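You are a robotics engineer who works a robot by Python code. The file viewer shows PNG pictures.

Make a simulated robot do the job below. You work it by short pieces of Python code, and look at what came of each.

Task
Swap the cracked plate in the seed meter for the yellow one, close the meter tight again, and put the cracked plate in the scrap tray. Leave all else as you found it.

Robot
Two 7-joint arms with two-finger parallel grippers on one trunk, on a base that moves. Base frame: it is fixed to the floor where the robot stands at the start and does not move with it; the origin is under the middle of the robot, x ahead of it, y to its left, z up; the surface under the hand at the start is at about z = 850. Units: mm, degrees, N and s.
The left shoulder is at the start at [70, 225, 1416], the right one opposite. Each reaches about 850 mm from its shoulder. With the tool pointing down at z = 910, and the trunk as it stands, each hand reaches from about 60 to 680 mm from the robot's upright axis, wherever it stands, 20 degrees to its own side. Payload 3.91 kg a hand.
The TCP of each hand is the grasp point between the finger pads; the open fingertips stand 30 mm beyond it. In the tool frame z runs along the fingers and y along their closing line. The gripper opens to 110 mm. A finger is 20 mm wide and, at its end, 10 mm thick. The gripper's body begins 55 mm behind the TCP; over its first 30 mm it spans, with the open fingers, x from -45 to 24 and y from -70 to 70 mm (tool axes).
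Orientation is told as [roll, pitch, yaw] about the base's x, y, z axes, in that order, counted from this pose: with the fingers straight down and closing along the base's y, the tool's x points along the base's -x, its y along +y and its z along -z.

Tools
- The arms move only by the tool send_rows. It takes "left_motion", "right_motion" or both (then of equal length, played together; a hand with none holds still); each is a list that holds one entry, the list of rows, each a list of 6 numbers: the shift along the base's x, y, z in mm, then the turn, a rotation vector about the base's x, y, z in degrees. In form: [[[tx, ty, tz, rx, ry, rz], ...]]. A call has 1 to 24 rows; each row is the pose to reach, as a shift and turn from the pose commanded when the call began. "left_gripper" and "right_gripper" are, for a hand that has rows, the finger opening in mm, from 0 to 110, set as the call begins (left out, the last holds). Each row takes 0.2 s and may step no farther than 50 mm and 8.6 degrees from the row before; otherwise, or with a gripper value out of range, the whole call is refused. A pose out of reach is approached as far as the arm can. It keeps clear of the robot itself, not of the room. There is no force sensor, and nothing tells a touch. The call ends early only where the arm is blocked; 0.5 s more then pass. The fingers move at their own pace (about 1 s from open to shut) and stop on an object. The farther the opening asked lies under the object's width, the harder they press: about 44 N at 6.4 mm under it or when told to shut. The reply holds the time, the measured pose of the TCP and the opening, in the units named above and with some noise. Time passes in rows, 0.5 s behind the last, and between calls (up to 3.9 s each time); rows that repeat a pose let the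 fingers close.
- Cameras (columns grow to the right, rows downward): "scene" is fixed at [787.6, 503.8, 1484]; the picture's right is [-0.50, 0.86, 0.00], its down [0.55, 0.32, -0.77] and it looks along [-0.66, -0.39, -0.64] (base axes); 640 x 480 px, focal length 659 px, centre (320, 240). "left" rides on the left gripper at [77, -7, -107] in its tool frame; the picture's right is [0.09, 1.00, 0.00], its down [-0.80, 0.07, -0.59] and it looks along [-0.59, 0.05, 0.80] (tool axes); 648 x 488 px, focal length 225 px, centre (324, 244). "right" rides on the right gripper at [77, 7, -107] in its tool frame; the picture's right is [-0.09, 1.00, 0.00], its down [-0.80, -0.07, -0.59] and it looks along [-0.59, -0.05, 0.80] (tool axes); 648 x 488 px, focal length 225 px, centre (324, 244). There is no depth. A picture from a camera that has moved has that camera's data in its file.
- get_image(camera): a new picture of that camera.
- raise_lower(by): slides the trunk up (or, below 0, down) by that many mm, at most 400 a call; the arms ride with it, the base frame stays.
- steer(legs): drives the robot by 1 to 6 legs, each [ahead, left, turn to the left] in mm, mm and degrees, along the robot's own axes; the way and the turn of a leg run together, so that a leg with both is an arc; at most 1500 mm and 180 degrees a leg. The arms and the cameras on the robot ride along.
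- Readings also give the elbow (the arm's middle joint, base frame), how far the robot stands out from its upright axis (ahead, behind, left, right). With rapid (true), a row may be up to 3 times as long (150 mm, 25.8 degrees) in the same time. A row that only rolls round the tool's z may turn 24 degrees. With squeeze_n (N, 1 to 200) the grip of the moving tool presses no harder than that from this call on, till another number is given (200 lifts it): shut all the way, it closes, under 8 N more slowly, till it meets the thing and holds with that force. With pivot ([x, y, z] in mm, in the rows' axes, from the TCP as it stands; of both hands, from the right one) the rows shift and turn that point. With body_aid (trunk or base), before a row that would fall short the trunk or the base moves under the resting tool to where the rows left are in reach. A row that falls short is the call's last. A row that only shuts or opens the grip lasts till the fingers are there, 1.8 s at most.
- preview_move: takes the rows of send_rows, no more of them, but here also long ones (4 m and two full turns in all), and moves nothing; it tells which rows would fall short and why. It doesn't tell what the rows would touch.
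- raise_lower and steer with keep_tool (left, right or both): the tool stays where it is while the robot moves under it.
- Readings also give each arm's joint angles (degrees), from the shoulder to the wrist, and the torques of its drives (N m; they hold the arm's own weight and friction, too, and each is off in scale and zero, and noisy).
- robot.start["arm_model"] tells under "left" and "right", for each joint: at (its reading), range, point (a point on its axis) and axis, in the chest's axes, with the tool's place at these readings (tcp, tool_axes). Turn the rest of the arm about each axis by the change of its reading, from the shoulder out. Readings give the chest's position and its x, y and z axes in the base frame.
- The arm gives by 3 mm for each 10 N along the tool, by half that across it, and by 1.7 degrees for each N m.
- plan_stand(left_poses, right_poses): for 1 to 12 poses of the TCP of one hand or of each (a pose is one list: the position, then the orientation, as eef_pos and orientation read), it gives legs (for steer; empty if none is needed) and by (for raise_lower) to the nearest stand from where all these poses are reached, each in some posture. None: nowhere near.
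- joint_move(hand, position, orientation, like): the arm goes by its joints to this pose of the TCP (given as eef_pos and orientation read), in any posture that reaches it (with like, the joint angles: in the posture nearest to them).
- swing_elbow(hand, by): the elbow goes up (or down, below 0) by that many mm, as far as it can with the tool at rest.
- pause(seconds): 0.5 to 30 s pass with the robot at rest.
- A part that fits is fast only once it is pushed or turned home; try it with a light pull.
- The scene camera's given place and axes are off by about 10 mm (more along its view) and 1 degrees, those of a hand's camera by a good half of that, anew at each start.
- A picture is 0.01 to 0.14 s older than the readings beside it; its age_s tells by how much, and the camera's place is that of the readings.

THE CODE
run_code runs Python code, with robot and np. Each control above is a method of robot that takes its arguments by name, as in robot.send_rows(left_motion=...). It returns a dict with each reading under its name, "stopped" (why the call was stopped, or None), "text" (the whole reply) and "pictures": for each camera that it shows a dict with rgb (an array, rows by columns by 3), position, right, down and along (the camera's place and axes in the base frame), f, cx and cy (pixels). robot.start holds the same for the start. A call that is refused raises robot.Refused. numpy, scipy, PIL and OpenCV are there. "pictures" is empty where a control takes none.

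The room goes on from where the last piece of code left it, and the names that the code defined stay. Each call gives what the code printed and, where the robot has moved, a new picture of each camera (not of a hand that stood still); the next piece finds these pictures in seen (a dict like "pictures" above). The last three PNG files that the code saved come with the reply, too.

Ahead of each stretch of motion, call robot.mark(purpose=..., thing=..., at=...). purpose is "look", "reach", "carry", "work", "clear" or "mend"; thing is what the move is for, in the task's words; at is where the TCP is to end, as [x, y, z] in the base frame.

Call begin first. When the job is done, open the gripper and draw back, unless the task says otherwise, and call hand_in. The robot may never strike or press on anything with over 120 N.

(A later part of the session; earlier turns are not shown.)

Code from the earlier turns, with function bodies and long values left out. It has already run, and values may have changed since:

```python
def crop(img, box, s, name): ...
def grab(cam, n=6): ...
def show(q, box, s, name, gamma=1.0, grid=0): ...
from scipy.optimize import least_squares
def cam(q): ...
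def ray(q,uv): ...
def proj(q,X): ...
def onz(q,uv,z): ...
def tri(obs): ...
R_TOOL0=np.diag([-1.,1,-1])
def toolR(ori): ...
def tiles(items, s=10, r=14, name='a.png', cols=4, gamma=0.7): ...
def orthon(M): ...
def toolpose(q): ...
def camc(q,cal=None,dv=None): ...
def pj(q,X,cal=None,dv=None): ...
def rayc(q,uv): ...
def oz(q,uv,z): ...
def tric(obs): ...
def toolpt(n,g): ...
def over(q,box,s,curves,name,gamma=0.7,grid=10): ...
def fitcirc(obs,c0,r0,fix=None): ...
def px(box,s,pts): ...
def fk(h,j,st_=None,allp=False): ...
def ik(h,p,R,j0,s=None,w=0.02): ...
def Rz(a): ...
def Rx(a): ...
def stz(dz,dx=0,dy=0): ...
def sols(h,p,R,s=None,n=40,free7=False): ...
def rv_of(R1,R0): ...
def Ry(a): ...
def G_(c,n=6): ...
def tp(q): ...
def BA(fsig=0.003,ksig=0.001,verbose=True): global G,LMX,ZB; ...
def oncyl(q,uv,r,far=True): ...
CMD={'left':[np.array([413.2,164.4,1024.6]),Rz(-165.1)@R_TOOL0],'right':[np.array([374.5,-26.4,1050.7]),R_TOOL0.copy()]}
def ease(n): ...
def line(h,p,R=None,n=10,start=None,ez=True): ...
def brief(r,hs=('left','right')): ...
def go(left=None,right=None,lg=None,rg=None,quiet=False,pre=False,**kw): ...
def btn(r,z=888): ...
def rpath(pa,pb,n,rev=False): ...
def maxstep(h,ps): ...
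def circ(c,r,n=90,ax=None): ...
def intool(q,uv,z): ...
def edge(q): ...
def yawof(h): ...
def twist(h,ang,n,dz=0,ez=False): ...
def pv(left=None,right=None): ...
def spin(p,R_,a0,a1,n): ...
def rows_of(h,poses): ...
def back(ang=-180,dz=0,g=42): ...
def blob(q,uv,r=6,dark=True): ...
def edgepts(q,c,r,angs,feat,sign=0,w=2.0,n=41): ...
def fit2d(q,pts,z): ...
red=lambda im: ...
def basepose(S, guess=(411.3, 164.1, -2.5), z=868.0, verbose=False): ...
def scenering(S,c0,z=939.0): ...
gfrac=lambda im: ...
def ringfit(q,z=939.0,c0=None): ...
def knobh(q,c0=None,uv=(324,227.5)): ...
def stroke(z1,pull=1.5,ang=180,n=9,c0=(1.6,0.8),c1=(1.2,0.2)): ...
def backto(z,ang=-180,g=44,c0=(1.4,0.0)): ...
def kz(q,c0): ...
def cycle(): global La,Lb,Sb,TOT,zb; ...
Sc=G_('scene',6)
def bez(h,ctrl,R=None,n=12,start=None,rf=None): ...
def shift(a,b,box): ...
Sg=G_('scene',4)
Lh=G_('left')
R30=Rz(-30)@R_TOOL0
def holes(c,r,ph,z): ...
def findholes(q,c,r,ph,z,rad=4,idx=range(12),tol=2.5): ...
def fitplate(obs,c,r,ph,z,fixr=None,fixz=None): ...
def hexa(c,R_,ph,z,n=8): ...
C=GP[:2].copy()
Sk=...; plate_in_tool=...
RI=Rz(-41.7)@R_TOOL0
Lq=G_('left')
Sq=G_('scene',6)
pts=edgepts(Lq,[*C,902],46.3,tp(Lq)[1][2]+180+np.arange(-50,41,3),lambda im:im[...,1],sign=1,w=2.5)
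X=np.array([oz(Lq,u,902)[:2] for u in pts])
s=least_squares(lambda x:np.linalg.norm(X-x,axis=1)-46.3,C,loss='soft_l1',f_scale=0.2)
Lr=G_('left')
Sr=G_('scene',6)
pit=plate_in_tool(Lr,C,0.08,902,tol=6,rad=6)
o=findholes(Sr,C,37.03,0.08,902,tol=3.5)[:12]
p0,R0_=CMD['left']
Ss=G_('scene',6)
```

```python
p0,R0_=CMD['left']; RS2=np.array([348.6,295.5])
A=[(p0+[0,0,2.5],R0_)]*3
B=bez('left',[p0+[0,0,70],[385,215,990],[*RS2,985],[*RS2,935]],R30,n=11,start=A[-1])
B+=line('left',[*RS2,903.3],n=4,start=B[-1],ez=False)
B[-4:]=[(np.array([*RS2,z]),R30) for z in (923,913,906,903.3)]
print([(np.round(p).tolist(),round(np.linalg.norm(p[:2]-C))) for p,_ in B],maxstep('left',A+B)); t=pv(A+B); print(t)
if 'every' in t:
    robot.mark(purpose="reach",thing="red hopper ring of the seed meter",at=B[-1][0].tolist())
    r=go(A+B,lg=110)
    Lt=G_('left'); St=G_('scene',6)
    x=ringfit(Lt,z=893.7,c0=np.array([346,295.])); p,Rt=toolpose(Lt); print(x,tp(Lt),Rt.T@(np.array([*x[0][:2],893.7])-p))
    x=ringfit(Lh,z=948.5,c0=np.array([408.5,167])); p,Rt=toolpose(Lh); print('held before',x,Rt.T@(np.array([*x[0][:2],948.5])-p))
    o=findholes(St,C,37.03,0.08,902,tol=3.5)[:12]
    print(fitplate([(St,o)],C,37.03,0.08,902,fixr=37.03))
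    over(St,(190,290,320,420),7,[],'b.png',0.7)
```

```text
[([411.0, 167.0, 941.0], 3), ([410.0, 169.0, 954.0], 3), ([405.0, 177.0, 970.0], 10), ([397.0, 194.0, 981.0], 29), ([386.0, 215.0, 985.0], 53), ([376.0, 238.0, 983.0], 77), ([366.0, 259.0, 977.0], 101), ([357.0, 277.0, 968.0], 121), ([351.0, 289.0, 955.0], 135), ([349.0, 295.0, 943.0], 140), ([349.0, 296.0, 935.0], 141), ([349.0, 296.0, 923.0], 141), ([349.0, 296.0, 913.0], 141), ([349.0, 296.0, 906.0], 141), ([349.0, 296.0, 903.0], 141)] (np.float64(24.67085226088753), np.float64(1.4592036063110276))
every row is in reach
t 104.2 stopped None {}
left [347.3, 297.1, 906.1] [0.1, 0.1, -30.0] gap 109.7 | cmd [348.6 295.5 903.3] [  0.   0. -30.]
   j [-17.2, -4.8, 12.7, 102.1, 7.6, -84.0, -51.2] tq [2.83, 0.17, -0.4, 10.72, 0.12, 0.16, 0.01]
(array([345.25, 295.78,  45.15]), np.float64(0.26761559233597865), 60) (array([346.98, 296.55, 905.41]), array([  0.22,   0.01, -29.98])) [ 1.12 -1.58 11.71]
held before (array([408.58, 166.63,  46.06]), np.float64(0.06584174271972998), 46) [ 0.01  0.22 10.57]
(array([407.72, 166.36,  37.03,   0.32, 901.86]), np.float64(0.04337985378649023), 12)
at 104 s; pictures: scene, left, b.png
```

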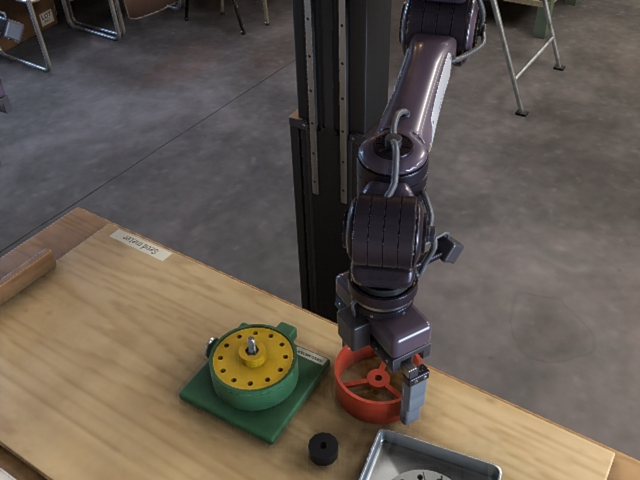

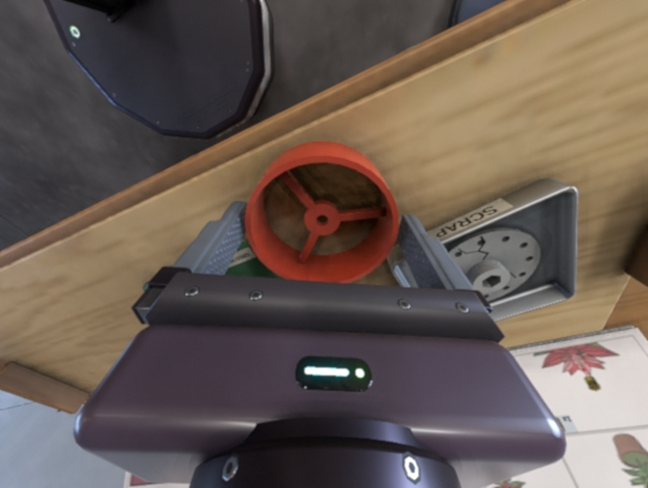

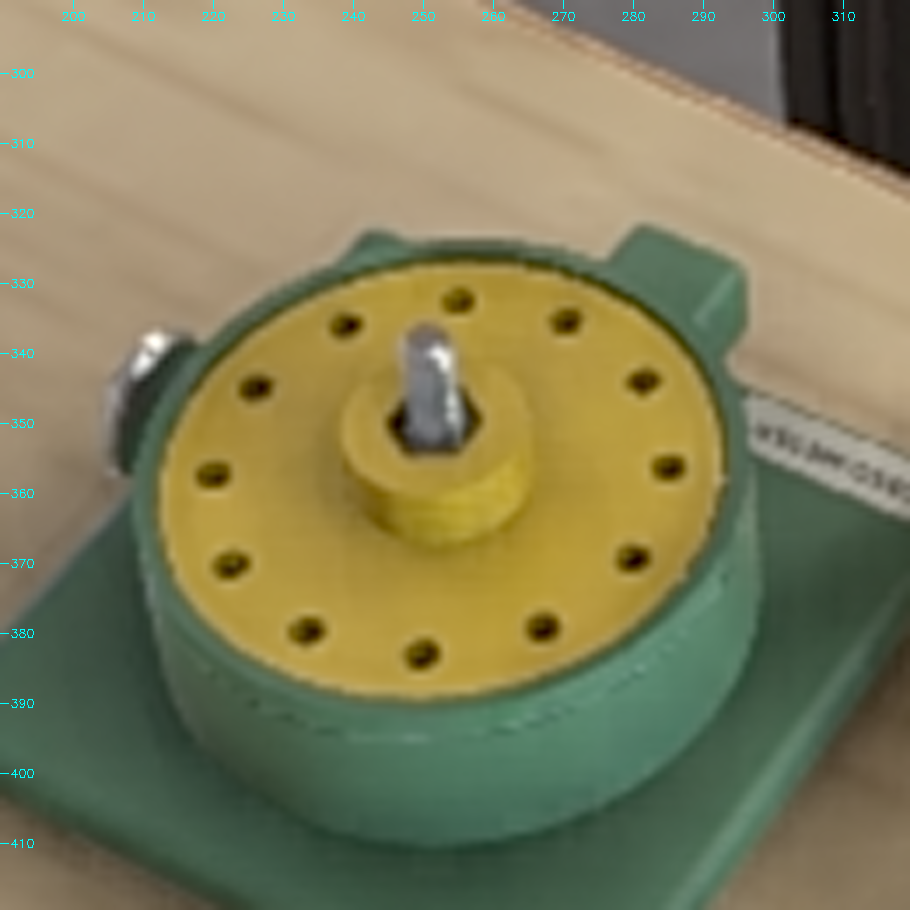

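```python
p0,R0_=CMD['left']; pg=p0+[-1.2,-1.5,-1.0]; PR=np.array([411.2,166.3])
A=[(pg,R0_)]*4
B=bez('left',[pg+[0,0,90],[360,265,1010],[*PR,1015],[*PR,992]],RI,n=11,start=A[-1])
B+=[(np.array([*PR,z]),RI) for z in (984,977,973)]
print([(np.round(p).tolist(),round(np.linalg.norm(p[:2]-C))) for p,_ in B],maxstep('left',A+B)); t=pv(A+B); print(t)
if 'every' in t:
    robot.mark(purpose="carry",thing="red hopper ring of the seed meter",at=[*PR,949])
    r=go(A+B,lg=0)
    Lu=G_('left'); Su=G_('scene',6); print(tp(Lu))
    over(Lu,(230,120,420,290),6,[],'a.png',0.7)
    over(Su,(190,270,320,420),7,[],'b.png',0.7)
```

```text
[([347.0, 294.0, 911.0], 140), ([348.0, 293.0, 926.0], 139), ([349.0, 290.0, 946.0], 136), ([353.0, 282.0, 968.0], 127), ([361.0, 266.0, 987.0], 110), ([371.0, 245.0, 998.0], 86), ([383.0, 222.0, 1004.0], 60), ([393.0, 201.0, 1006.0], 37), ([403.0, 183.0, 1004.0], 17), ([409.0, 170.0, 999.0], 4), ([411.0, 166.0, 992.0], 4), ([411.0, 166.0, 984.0], 4), ([411.0, 166.0, 977.0], 4), ([411.0, 166.0, 973.0], 4)] (np.float64(26.585990544663655), np.float64(1.4592036063110418))
every row is in reach
t 108.1 stopped None {}
left [408.2, 166.6, 974.4] [0.0, -0.2, -41.6] gap 98.6 | cmd [411.2 166.3 973. ] [  0.    0.  -41.7]
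   j [-7.5, 2.2, -11.4, 104.4, 6.0, -96.5, -35.8] tq [4.91, -1.81, 0.04, 11.09, 0.02, 0.15, -0.04]
(array([408.6 , 165.77, 975.18]), array([  0.01,  -0.21, -41.51]))
at 108 s; pictures: scene, left, a.png, b.png
```

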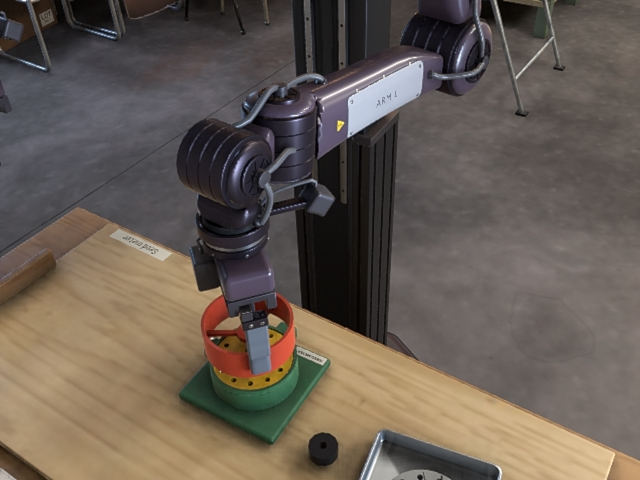

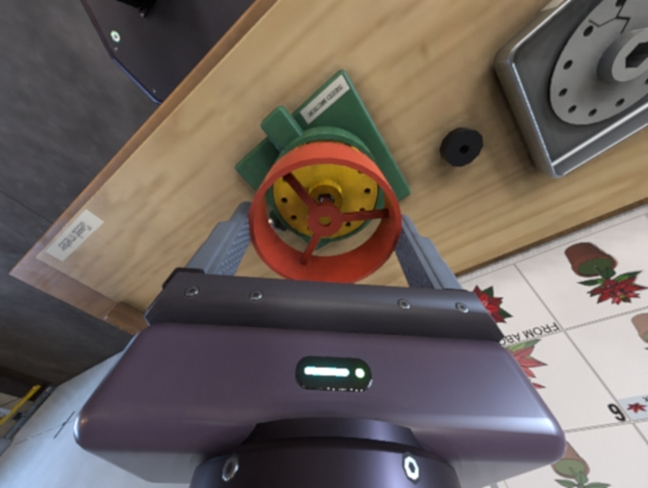

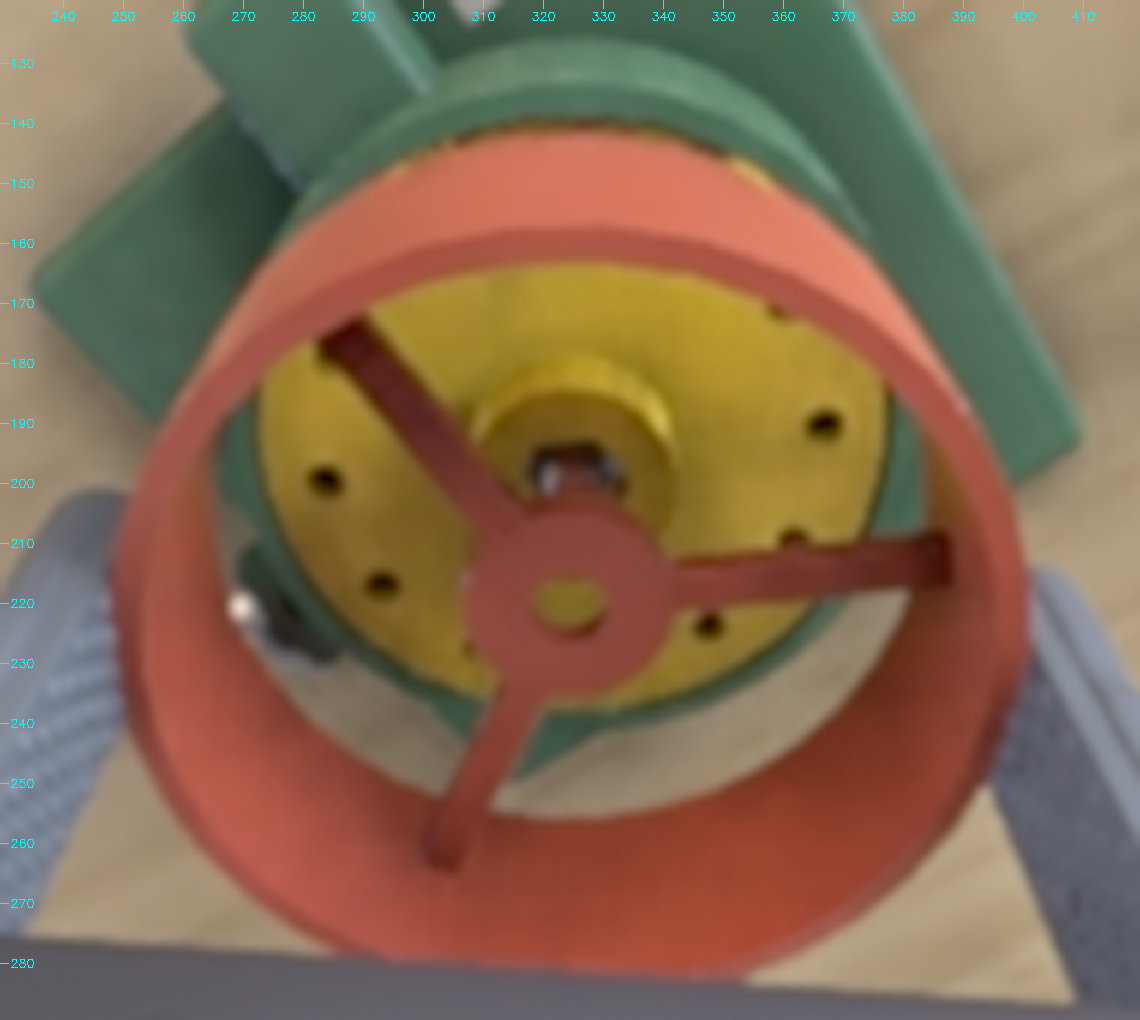

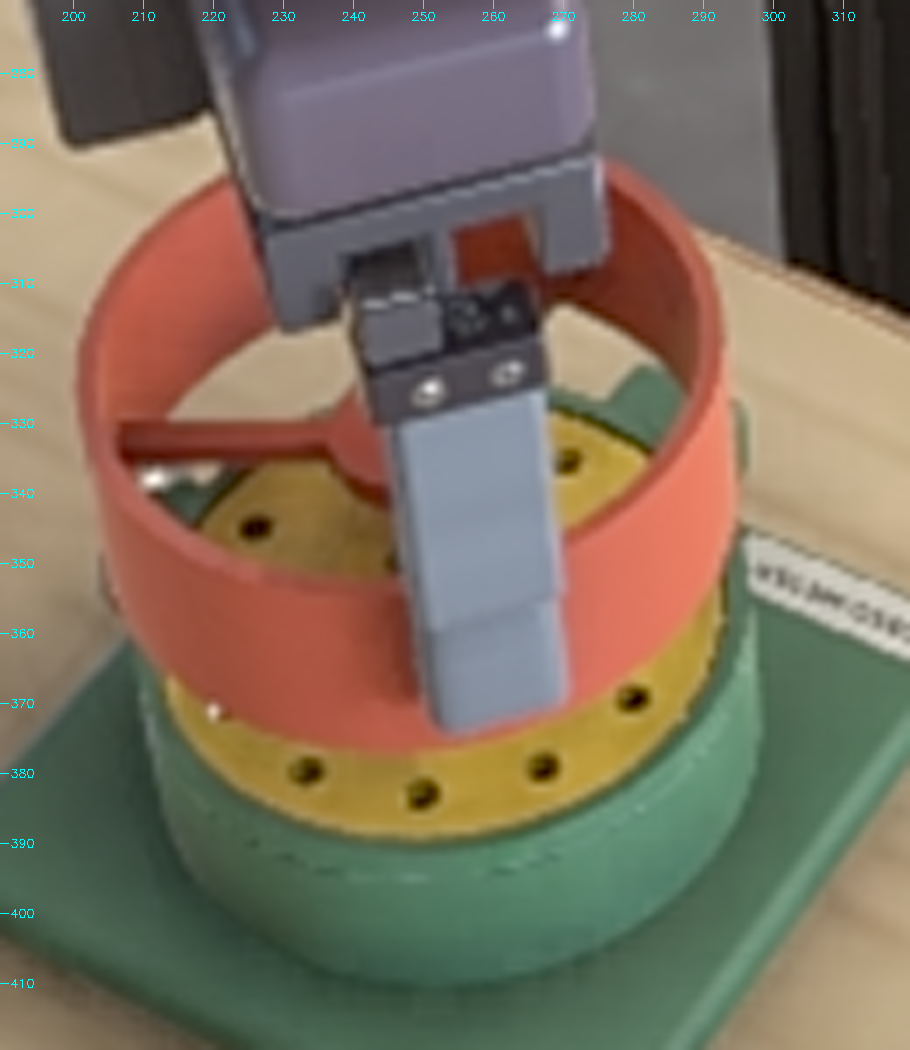

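```python
def ringoff(L,S):
    p,Rt=toolpose(L); zt=p[2]
    o=findholes(L,C+[0.5,-0.5],37.03,0.3,902,rad=5,tol=4,idx=[1,2,3,4,8,9,10,11,0])
    x,e,n=fitplate([(L,o)],C,37.03,0.3,902,fixr=37.03)
    o=findholes(L,x[:2],37.03,x[3],x[4],rad=5,tol=0.8); x,e,n=fitplate([(L,o)],x[:2],37.03,x[3],x[4],fixr=37.03)
    print('plate',x,round(e,2),[i for i,_ in o],'tcp',p)
    hole=p+Rt@intool(L,(324.3,220.0),28.5); print('hole',hole,'-> move',x[:2]-hole[:2]+[-0.1,0.3],'tcp above plate',p[2]-x[4])
    zr=901.9+(p[2]-x[4])-10.6
    for z in (zr-0.5,zr,zr+0.5):
        pts=edgepts(S,[*C,z],45.9,np.r_[np.arange(-70,20,3),np.arange(75,150,3)],red,sign=0,w=2)
        X=np.array([oz(S,u,z)[:2] for u in pts]); s=least_squares(lambda x:np.linalg.norm(X-x,axis=1)-46.0,C,loss='soft_l1',f_scale=0.2)
        print(round(z,1),'scene ring',s.x,round(np.median(np.abs(s.fun)),2),len(X),'-> move',np.array([406.8,166.15])-s.x)
ringoff(Lu,Su)
print(shift(Lh,Lu,(303,205,345,236)),shift(Lh,Lu,(300,150,350,166)))
```

```text
plate [409.22 165.66  37.03   0.5  901.48] 0.09 [0, 2, 8, 9] tcp [408.6  165.77 975.18]
hole [408.26 166.01 946.68] -> move [ 0.85 -0.05] tcp above plate 73.69531725791114
964.5 scene ring [408.04 166.17] 0.16 48 -> move [-1.24 -0.02]
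965.0 scene ring [408.34 166.4 ] 0.18 50 -> move [-1.54 -0.25]
965.5 scene ring [408.65 166.59] 0.16 49 -> move [-1.85 -0.44]
[-9.65 -0.56] [-0.65  0.25]
at 108 s; pictures: none, as the robot has not moved
```

```python
p0,R0_=CMD['left']; p1=p0+[-0.4,1.1,-2]
r=go([(p1,R0_)]+line('left',[p1[0],p1[1],963.0],n=4,start=(p1,R0_),ez=False))
Lv=G_('left'); Sv=G_('scene',6); print(tp(Lv),shift(Sk,Sv,(180,385,215,415)))
over(Lv,(285,175,365,255),12,[],'a.png',0.7)
```

```text
t 109.4 stopped None {}
left [407.4, 168.1, 966.0] [-0.1, -0.2, -41.6] gap 98.6 | cmd [410.8 167.4 963. ] [  0.    0.  -41.7]
   j [-7.7, 1.9, -10.9, 103.1, 5.8, -94.9, -36.2] tq [4.95, -1.06, -0.15, 10.56, 0.04, 0.17, 0.02]
(array([407.55, 168.08, 965.14]), array([ -0.03,  -0.03, -41.46])) [0.03 0.02]
at 109 s; pictures: scene, left, a.png
```

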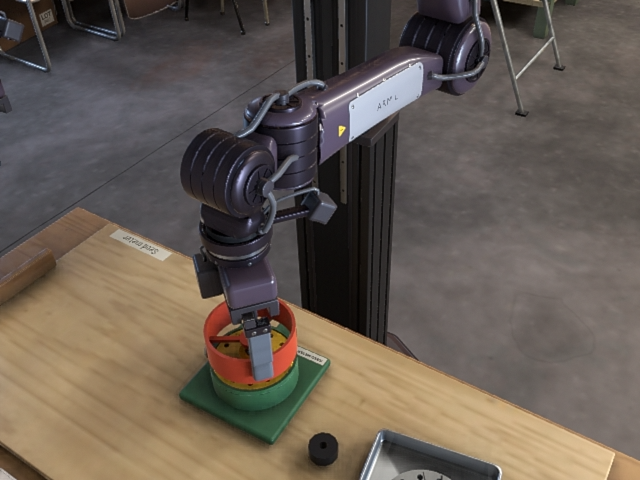

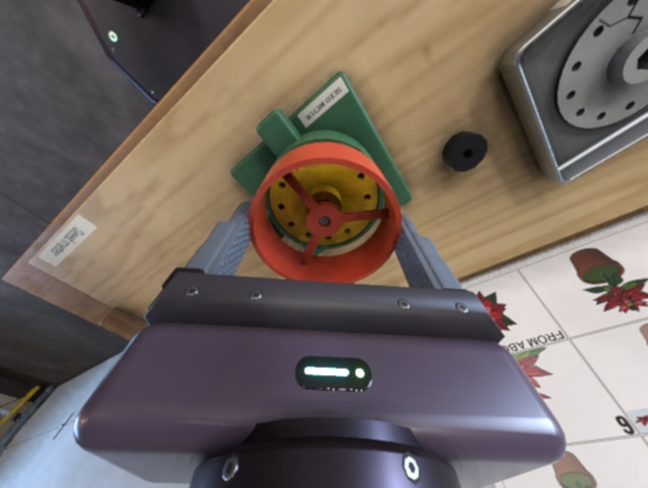

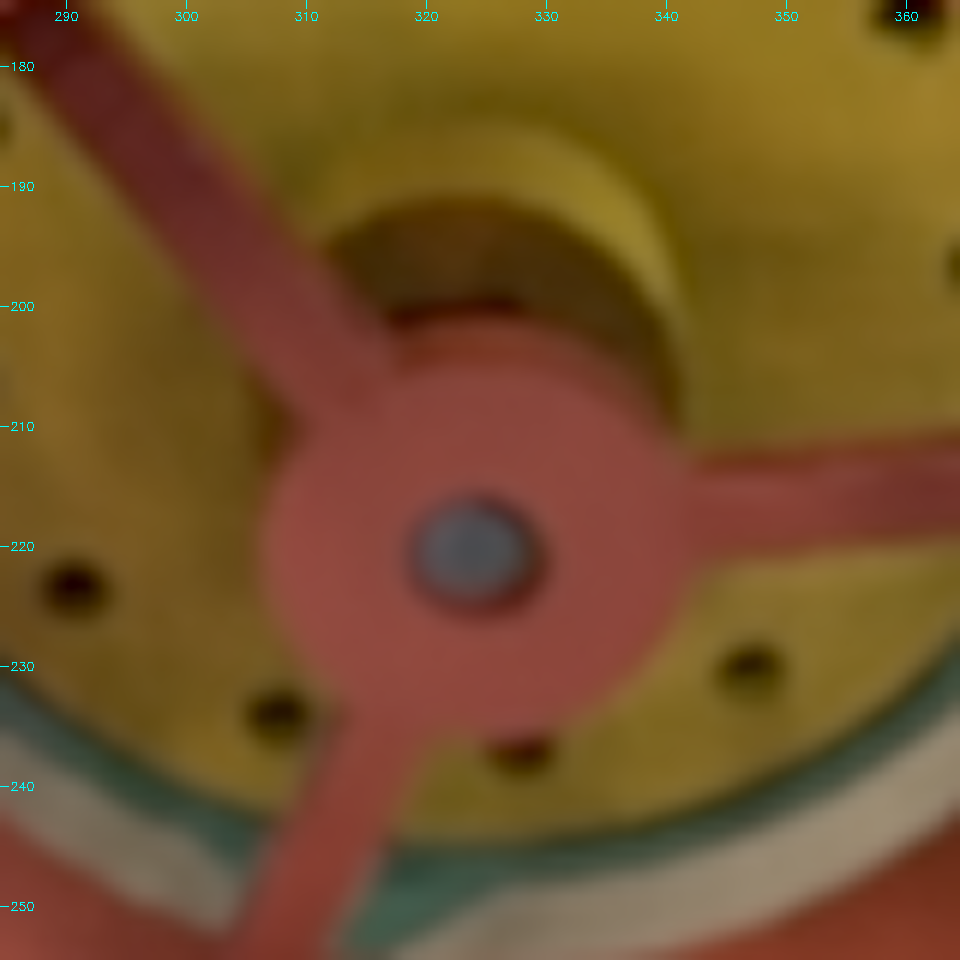

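```python
p0,R0_=CMD['left']
r=go(line('left',[p0[0]-0.2,p0[1]-0.3,946.5],n=5,ez=False))
Lw=G_('left'); Sw=G_('scene',6); print(tp(Lw),shift(Sk,Sw,(180,385,215,415)))
print(scenering(Sw,C), shift(Sg,Sw,(212,372,245,400)),shift(Sg,Sw,(278,350,300,392)))
K=oz(Sw,blob(Sw,(322.8,444.8),6),876.7); print('knob',K, blob(Sg,(322.8,444.8),6),blob(Sw,(322.8,444.8),6))
over(Sw,(190,290,320,420),7,[],'b.png',0.7)
```

```text
t 110.5 stopped None {}
left [408.4, 167.4, 949.9] [0.3, 0.0, -41.5] gap 98.6 | cmd [410.6 167.1 946.5] [  0.    0.  -41.7]
   j [-7.5, 2.1, -11.4, 100.5, 5.8, -92.4, -35.7] tq [3.62, -1.08, -0.85, 7.47, 0.08, 0.48, 0.09]
(array([409.07, 166.44, 951.05]), array([  0.37,  -0.  , -41.5 ])) [0.05 0.03]
(array([407.52, 166.21]), np.float64(0.12123842298398557), 34) [0.08 0.2 ] [-0.07  0.06]
knob [453.02 284.46 876.7 ] [322.92 444.89] [322.9  444.87]
at 111 s; pictures: scene, left, b.png
```

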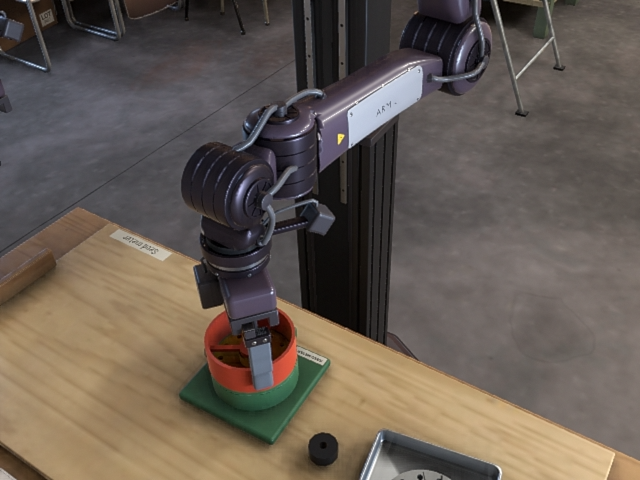

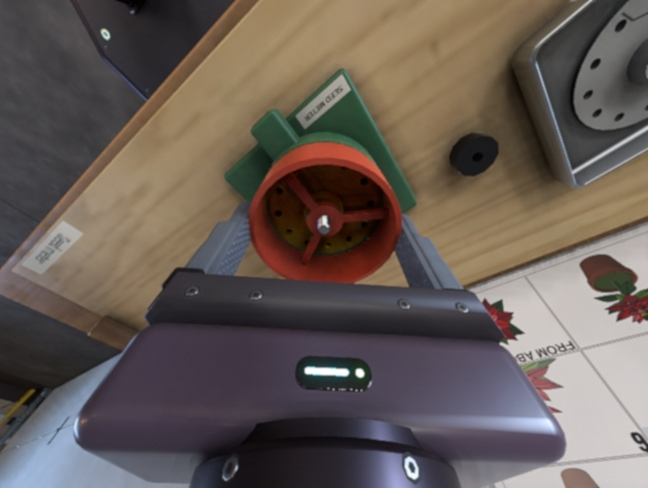

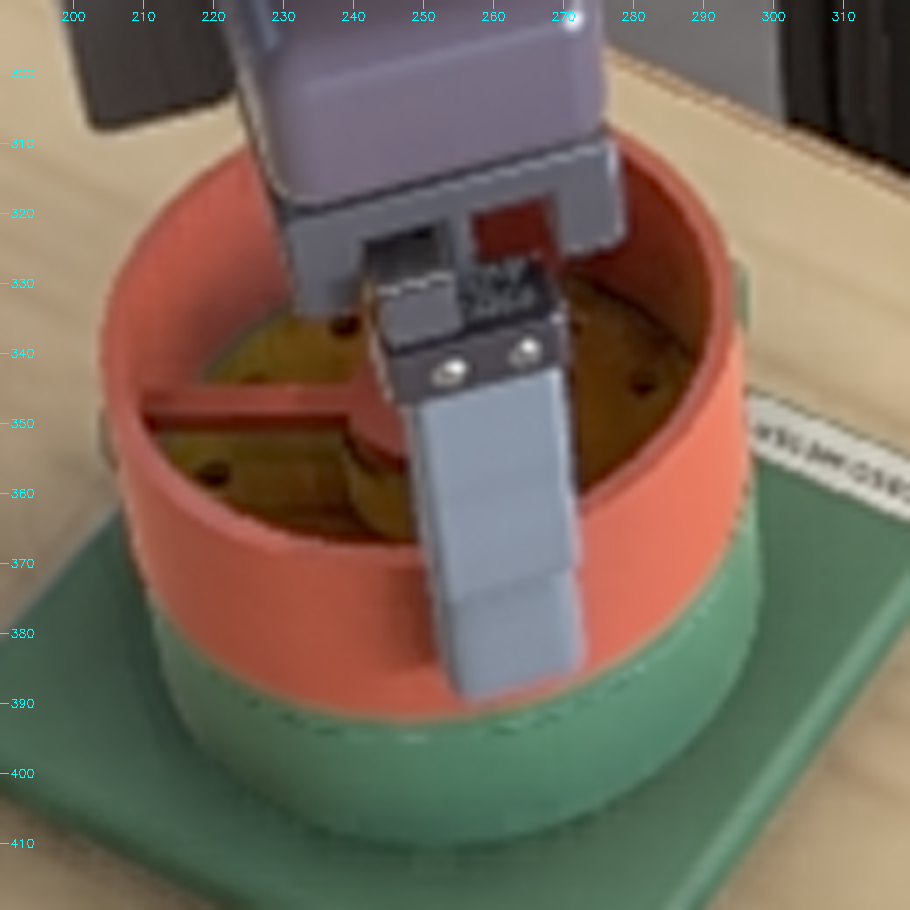

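```python
p0,R0_=CMD['left']; R45=Rz(-45)@R_TOOL0; KS2=np.array([455.3,284.0])
A1=[(p0+[0,0,2.5],R0_)]*3+line('left',p0+[0,2,38],n=3,start=(p0+[0,0,2.5],R0_))
A2=bez('left',[[425,205,995],[*KS2,990],[*KS2,960],[*KS2,905]],R45,n=9,start=A1[-1])
A2+=[(np.array([*KS2,z]),R45) for z in (897,891.5,889)]
print([(np.round(p).tolist(),round(np.linalg.norm(p[:2]-C))) for p,_ in A2],maxstep('left',A1+A2)); t=pv(A1+A2); print(t)
```

```text
[([414.0, 178.0, 987.0], 13), ([420.0, 194.0, 989.0], 30), ([429.0, 215.0, 989.0], 53), ([438.0, 240.0, 985.0], 79), ([447.0, 263.0, 974.0], 104), ([453.0, 279.0, 954.0], 121), ([455.0, 283.0, 932.0], 126), ([455.0, 284.0, 915.0], 126), ([455.0, 284.0, 905.0], 126), ([455.0, 284.0, 897.0], 126), ([455.0, 284.0, 892.0], 126), ([455.0, 284.0, 889.0], 126)] (np.float64(27.28038252317304), np.float64(0.5024691358024718))
every row is in reach
at 111 s; pictures: scene
```

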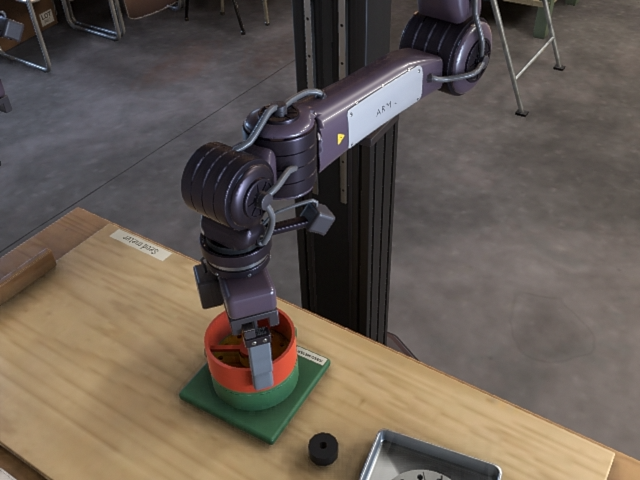

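```python
robot.mark(purpose="clear",thing="red hopper ring of the seed meter",at=A1[-1][0].tolist())
r=go(A1,lg=110,quiet=True)
robot.mark(purpose="reach",thing="knob of the seed meter",at=A2[-1][0].tolist())
r=go(A2,lg=48)
Lx=G_('left'); Sx=G_('scene',6); p,Rt=toolpose(Lx); print(tp(Lx))
b=blob(Lx,(325,232),9); zt=p[2]-876.7; k=intool(Lx,b,zt); print(b,k,'world',Rt@np.array([k[0],k[1]-0.3,0]))
over(Lx,(285,190,365,270),12,[circ(p+Rt@k,15.8)],'a.png',0.45)
over(Sx,(190,290,320,420),7,[],'b.png',0.7)
```

```text
t 114.9 stopped None {}
left [452.0, 285.4, 889.8] [0.1, 0.0, -44.8] gap 48.2 | cmd [455.3 284.  889. ] [  0.   0. -45.]
   j [1.4, 0.4, 9.2, 81.8, -1.4, -83.0, -52.8] tq [6.43, 1.31, 0.18, 10.83, -0.05, 0.15, -0.08]
(array([452.76, 285.61, 890.55]), array([  0.12,   0.05, -44.93]))
[325.75 233.3 ] [-1.22  1.11 13.85] world [ 1.44 -0.28  0.  ]
at 115 s; pictures: scene, left, a.png, b.png
```

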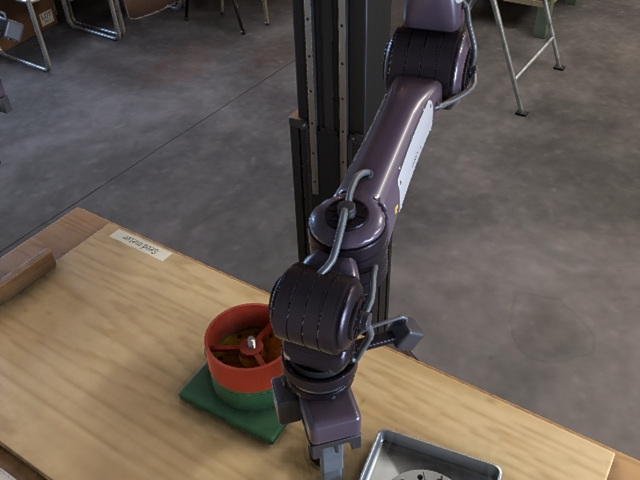

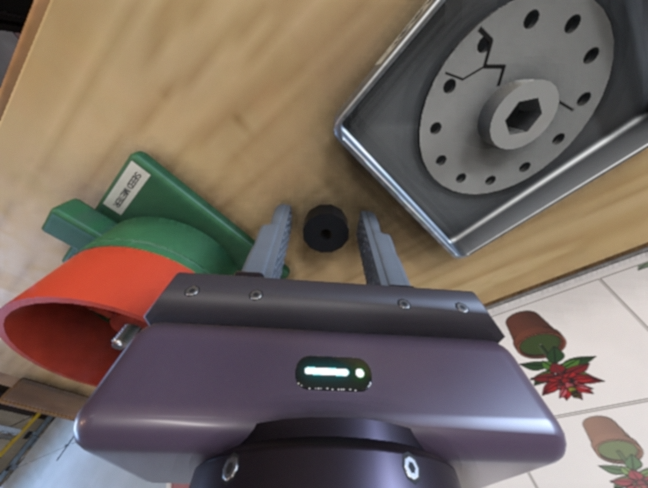

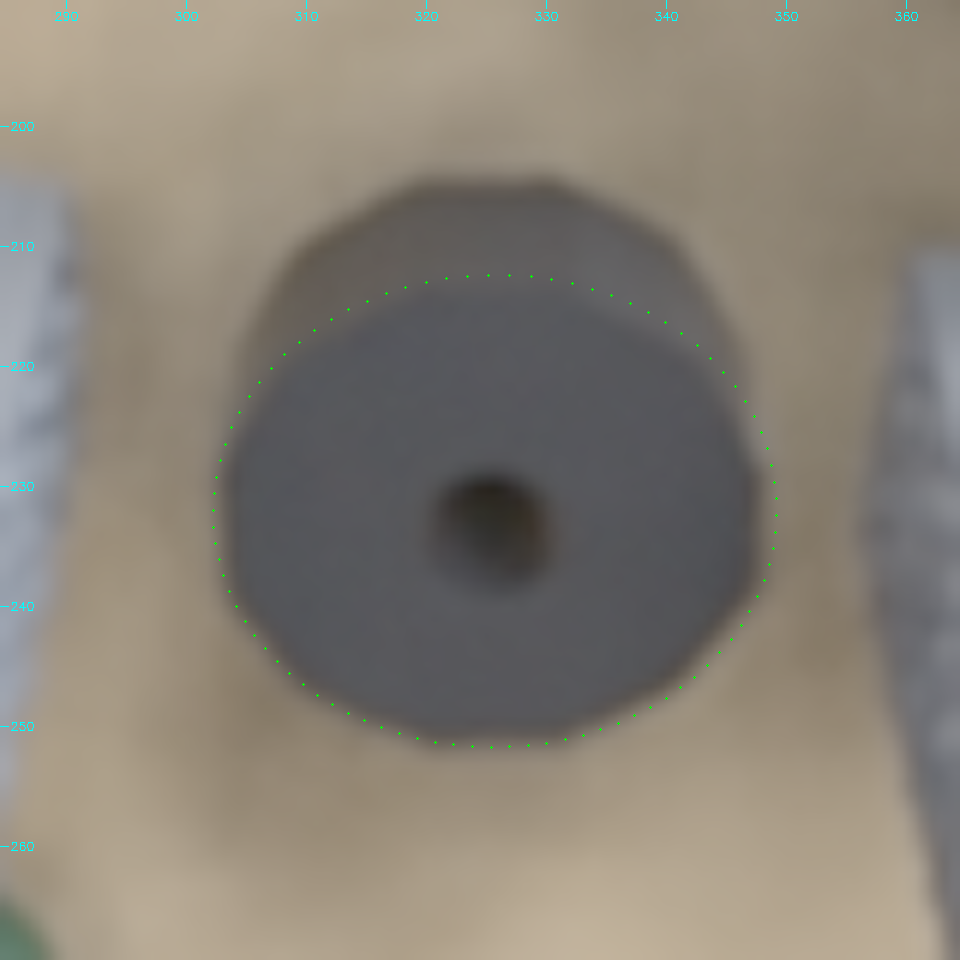

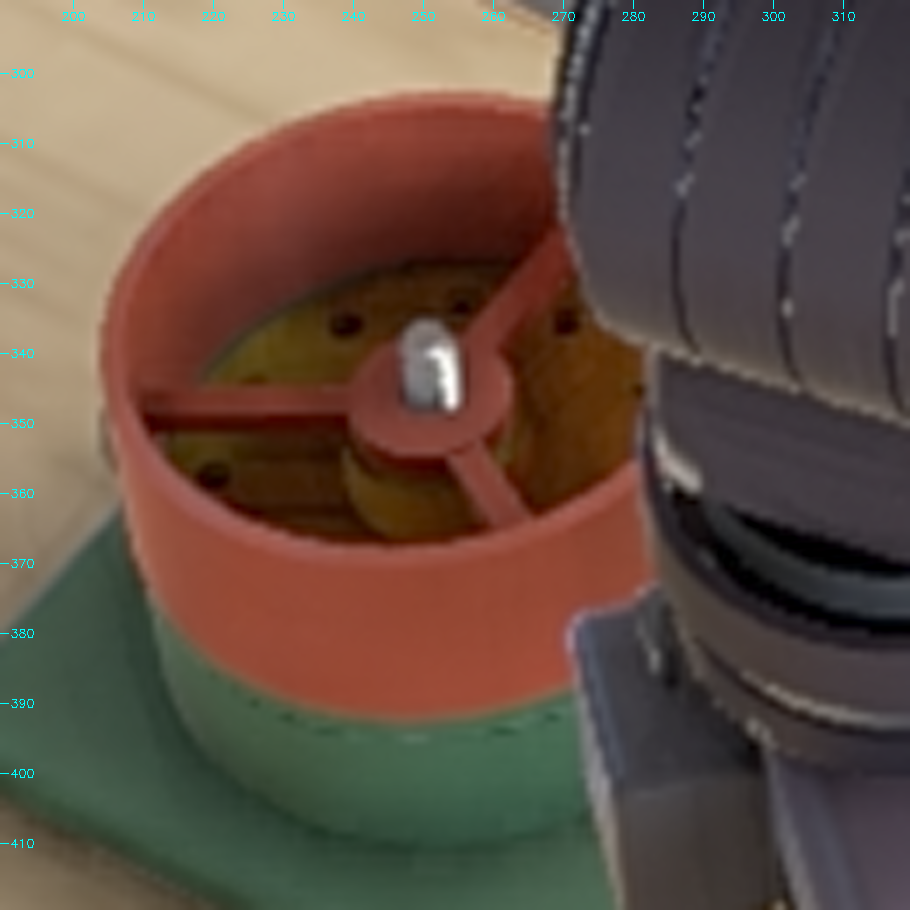

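```python
for n,uv in (('c1',(180.3,395)),('c2',(271.5,441)),('c3',(329,362.5))): print(n,oz(Sw,uv,867))
print([oz(Lw,uv,867) for uv in ((225,176.5),(342,69),(415,209))])
HOLD=np.array([357.,113.,868.]); RH=Rz(80)@Ry(-45)@R_TOOL0
def hold(dz): return HOLD+[0,0,dz]-RH@np.array([10,0,30.])
CMD['right'][0]=np.array([385.2,-251.,1048.3])
p0,R0_=CMD['left']; pg=p0+[1.5,-0.4,-0.3]; PK=np.array([410.4,167.0])
A=[(pg,R0_)]*4
B=bez('left',[pg+[0,0,100],[445,255,1000],[*PK,1000],[*PK,982]],n=11,start=A[-1])
B+=[(np.array([*PK,z]),R45) for z in (975,971,969.5)]
pr=CMD['right'][0]; pe=hold(7)
Rp=[]
for f in ease(18):
    pos=pr+(pe-pr)*f+np.array([0,0,45*np.sin(np.pi*f)*f])
    Rp.append((pos,Rz(80*f**1.15)@Ry(-45*(1-(1-f)**2))@R_TOOL0))
print([(np.round(p).tolist(),round(np.linalg.norm(p[:2]-C))) for p,_ in B],maxstep('left',A+B),maxstep('right',Rp),pe)
print([np.round(p+R@[0,0,30]).tolist() for p,R in Rp])
print(pv(A+B,Rp))
```

```text
c1 [471.66 106.26 867.  ]
c2 [470.6  230.84 867.  ]
c3 [347.77 231.44 867.  ]
[array([346.48, 103.49, 867.  ]), array([345.44, 229.08, 867.  ]), array([477.52, 226.28, 867.  ])]
[([457.0, 284.0, 897.0], 127), ([457.0, 283.0, 911.0], 126), ([456.0, 281.0, 930.0], 124), ([453.0, 275.0, 951.0], 118), ([449.0, 263.0, 972.0], 105), ([441.0, 244.0, 986.0], 84), ([432.0, 222.0, 992.0], 61), ([424.0, 202.0, 994.0], 38), ([417.0, 184.0, 992.0], 20), ([412.0, 171.0, 988.0], 6), ([410.0, 167.0, 982.0], 3), ([410.0, 167.0, 975.0], 3), ([410.0, 167.0, 971.0], 3), ([410.0, 167.0, 970.0], 3)] (np.float64(24.95387942469959), np.float64(5.81353709964777e-16)) (np.float64(25.565158014518893), np.float64(6.601775677332611)) [354.54  99.07 903.28]
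[[386.0, -240.0, 1014.0], [386.0, -225.0, 1009.0], [387.0, -208.0, 1003.0], [387.0, -189.0, 998.0], [387.0, -167.0, 993.0], [387.0, -143.0, 988.0], [386.0, -118.0, 984.0], [385.0, -93.0, 979.0], [383.0, -66.0, 973.0], [381.0, -40.0, 967.0], [378.0, -14.0, 959.0], [375.0, 11.0, 949.0], [372.0, 35.0, 938.0], [369.0, 57.0, 926.0], [366.0, 77.0, 914.0], [363.0, 94.0, 902.0], [360.0, 108.0, 891.0], [358.0, 120.0, 882.0]]
every row is in reach
at 115 s; pictures: scene
```

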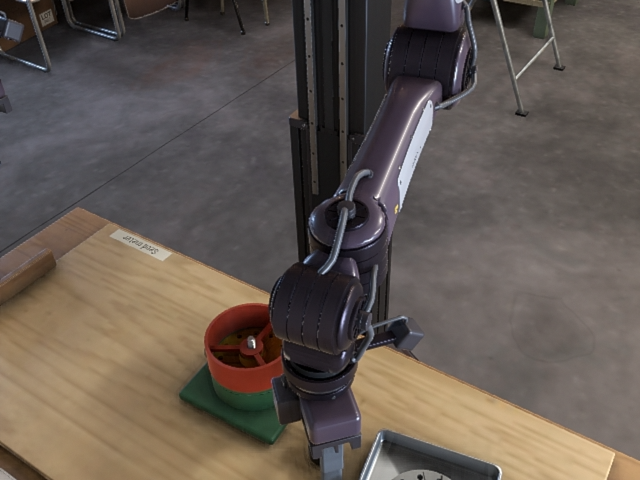

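```python
robot.mark(purpose="carry",thing="knob of the seed meter",at=[*PK,960])
r=go(A+B,Rp,lg=0)
Ly=G_('left'); Sy=G_('scene',6); Ry_=G_('right',3); p,Rt=toolpose(Ly); print(tp(Ly),tp(Ry_))
b=blob(Ly,(325,232),9); k=intool(Ly,b,14.0); print(b,k)
x=ringfit(Ly,c0=C+[0.5,0]); print(x, 'knob',p+Rt@k)
o=findholes(Ly,C+[0.5,-0.5],37.03,0.3,902,rad=5,tol=4); print(fitplate([(Ly,o)],C,37.03,0.3,902,fixr=37.03),[i for i,_ in o])
over(Ly,(250,140,400,280),7,[],'a.png',0.45)
over(Sy,(190,270,320,420),7,[],'b.png',0.6)
```

```text
t 119.1 stopped None {}
left [406.4, 167.1, 970.5] [0.0, 0.3, -44.9] gap 29.9 | cmd [410.4 167.  969.5] [  0.   0. -45.]
   j [-7.6, 2.3, -11.3, 103.8, 5.2, -95.9, -38.6] tq [5.26, -1.37, -0.09, 10.6, 0.04, 0.05, -0.03]
right [352.6, 99.2, 903.1] [0.1, -44.9, 79.8] gap 0.2 | cmd [354.54  99.07 903.28] [  0. -45.  80.]
   j [43.6, 23.3, -102.1, 84.2, -12.1, -10.4, 44.8] tq [12.48, -2.65, 5.65, 5.58, 0.87, 0.3, 0.01]
(array([406.16, 167.08, 971.55]), array([  0.01,   0.11, -44.89])) (array([353.4 ,  98.94, 903.52]), array([  0.11, -44.88,  79.85]))
[324.78 232.82] [-1.    0.44 14.  ]
(array([408.07, 164.82,  46.36]), np.float64(0.07086143670723288), 66) knob [407.16 166.71 957.55]
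(array([407.35, 164.5 ,  37.03,   0.24, 900.85]), np.float64(0.1295637421330298), 5) [2, 3, 6, 7, 8]
at 119 s; pictures: scene, right, left, a.png, b.png
```

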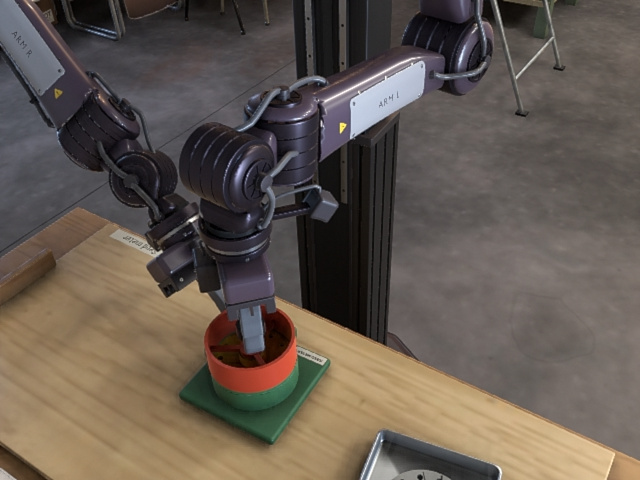

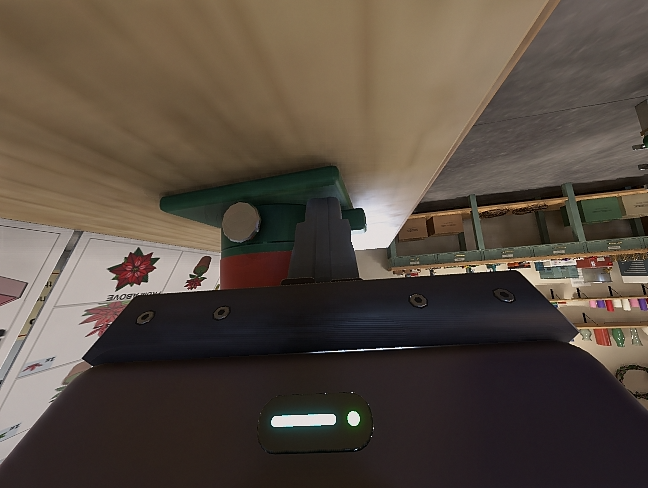

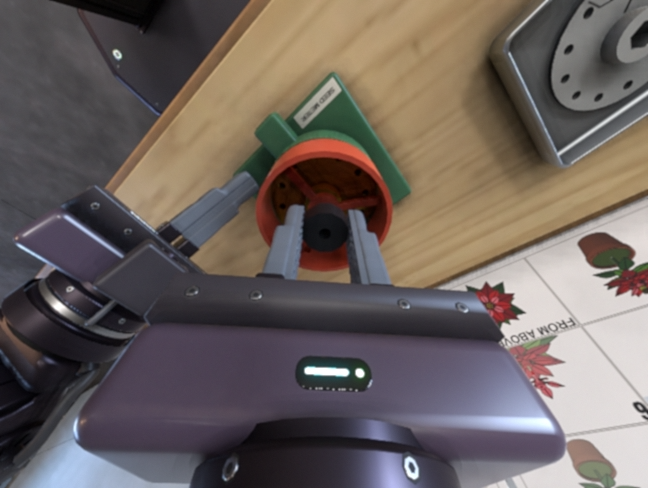

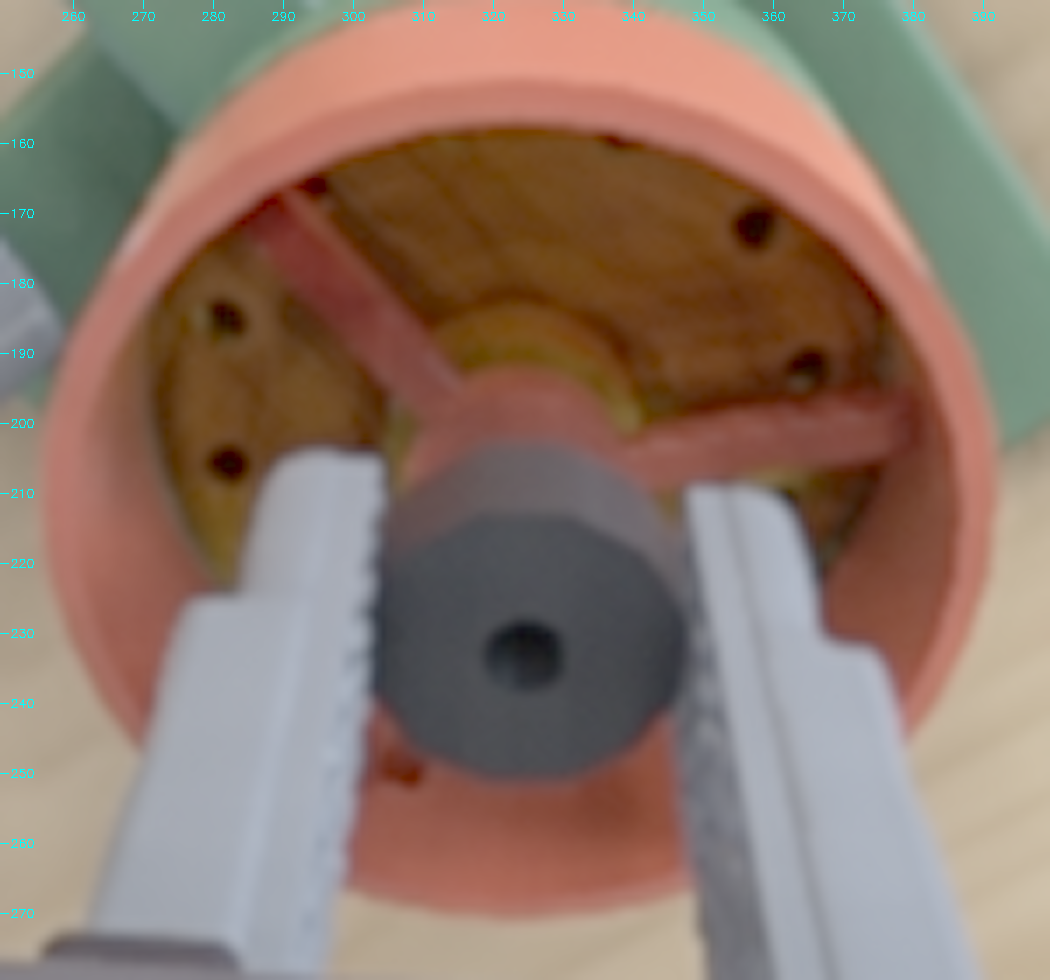

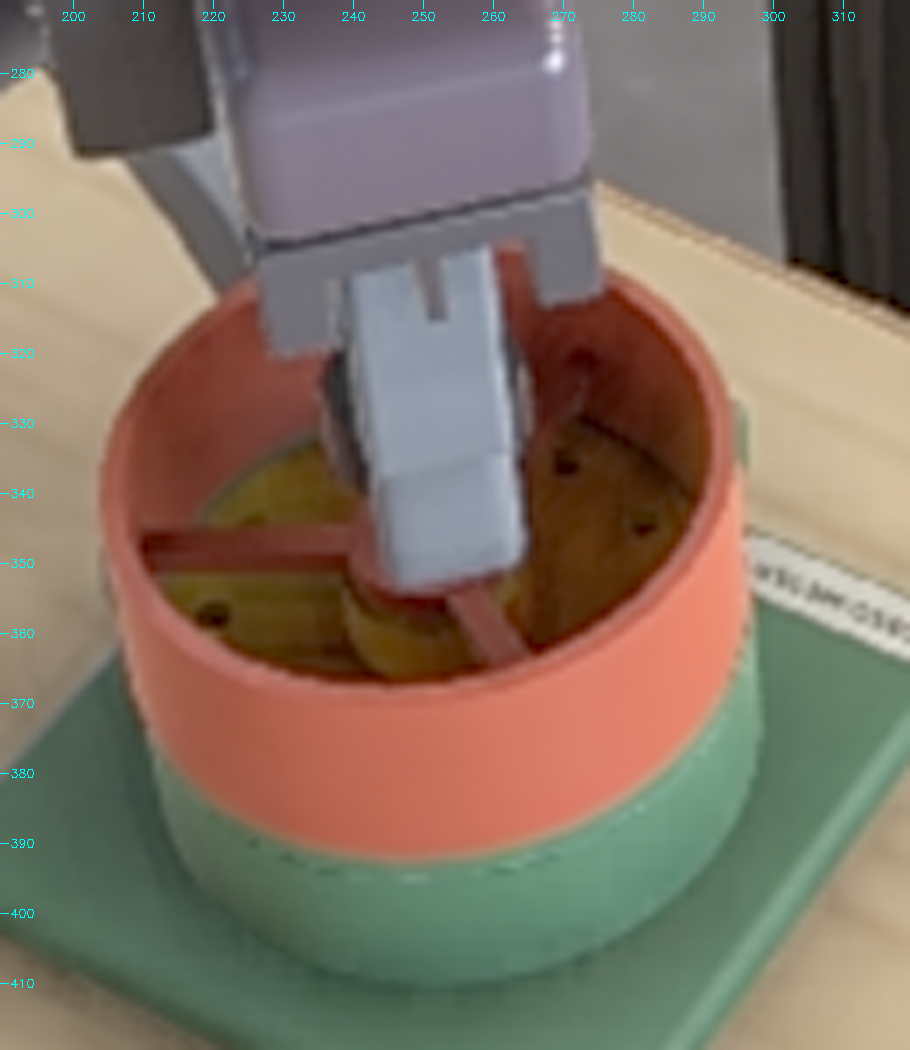

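```python
SH=oz(Sx,(250.4,337.5),934)[:2]; print(SH)
over(Sy,(228,305,272,350),22,[circ([*SH,957.2],15.4),circ([*SH,943.2],15.4)],'b.png',0.6,5)
over(Sx,(232,325,270,360),22,[circ([*SH,934],3),circ([*SH,921],4),circ([*SH,921],13)],'a.png',0.7,5)
```

```text
[406.92 166.48]
at 119 s; pictures: b.png, a.png
```

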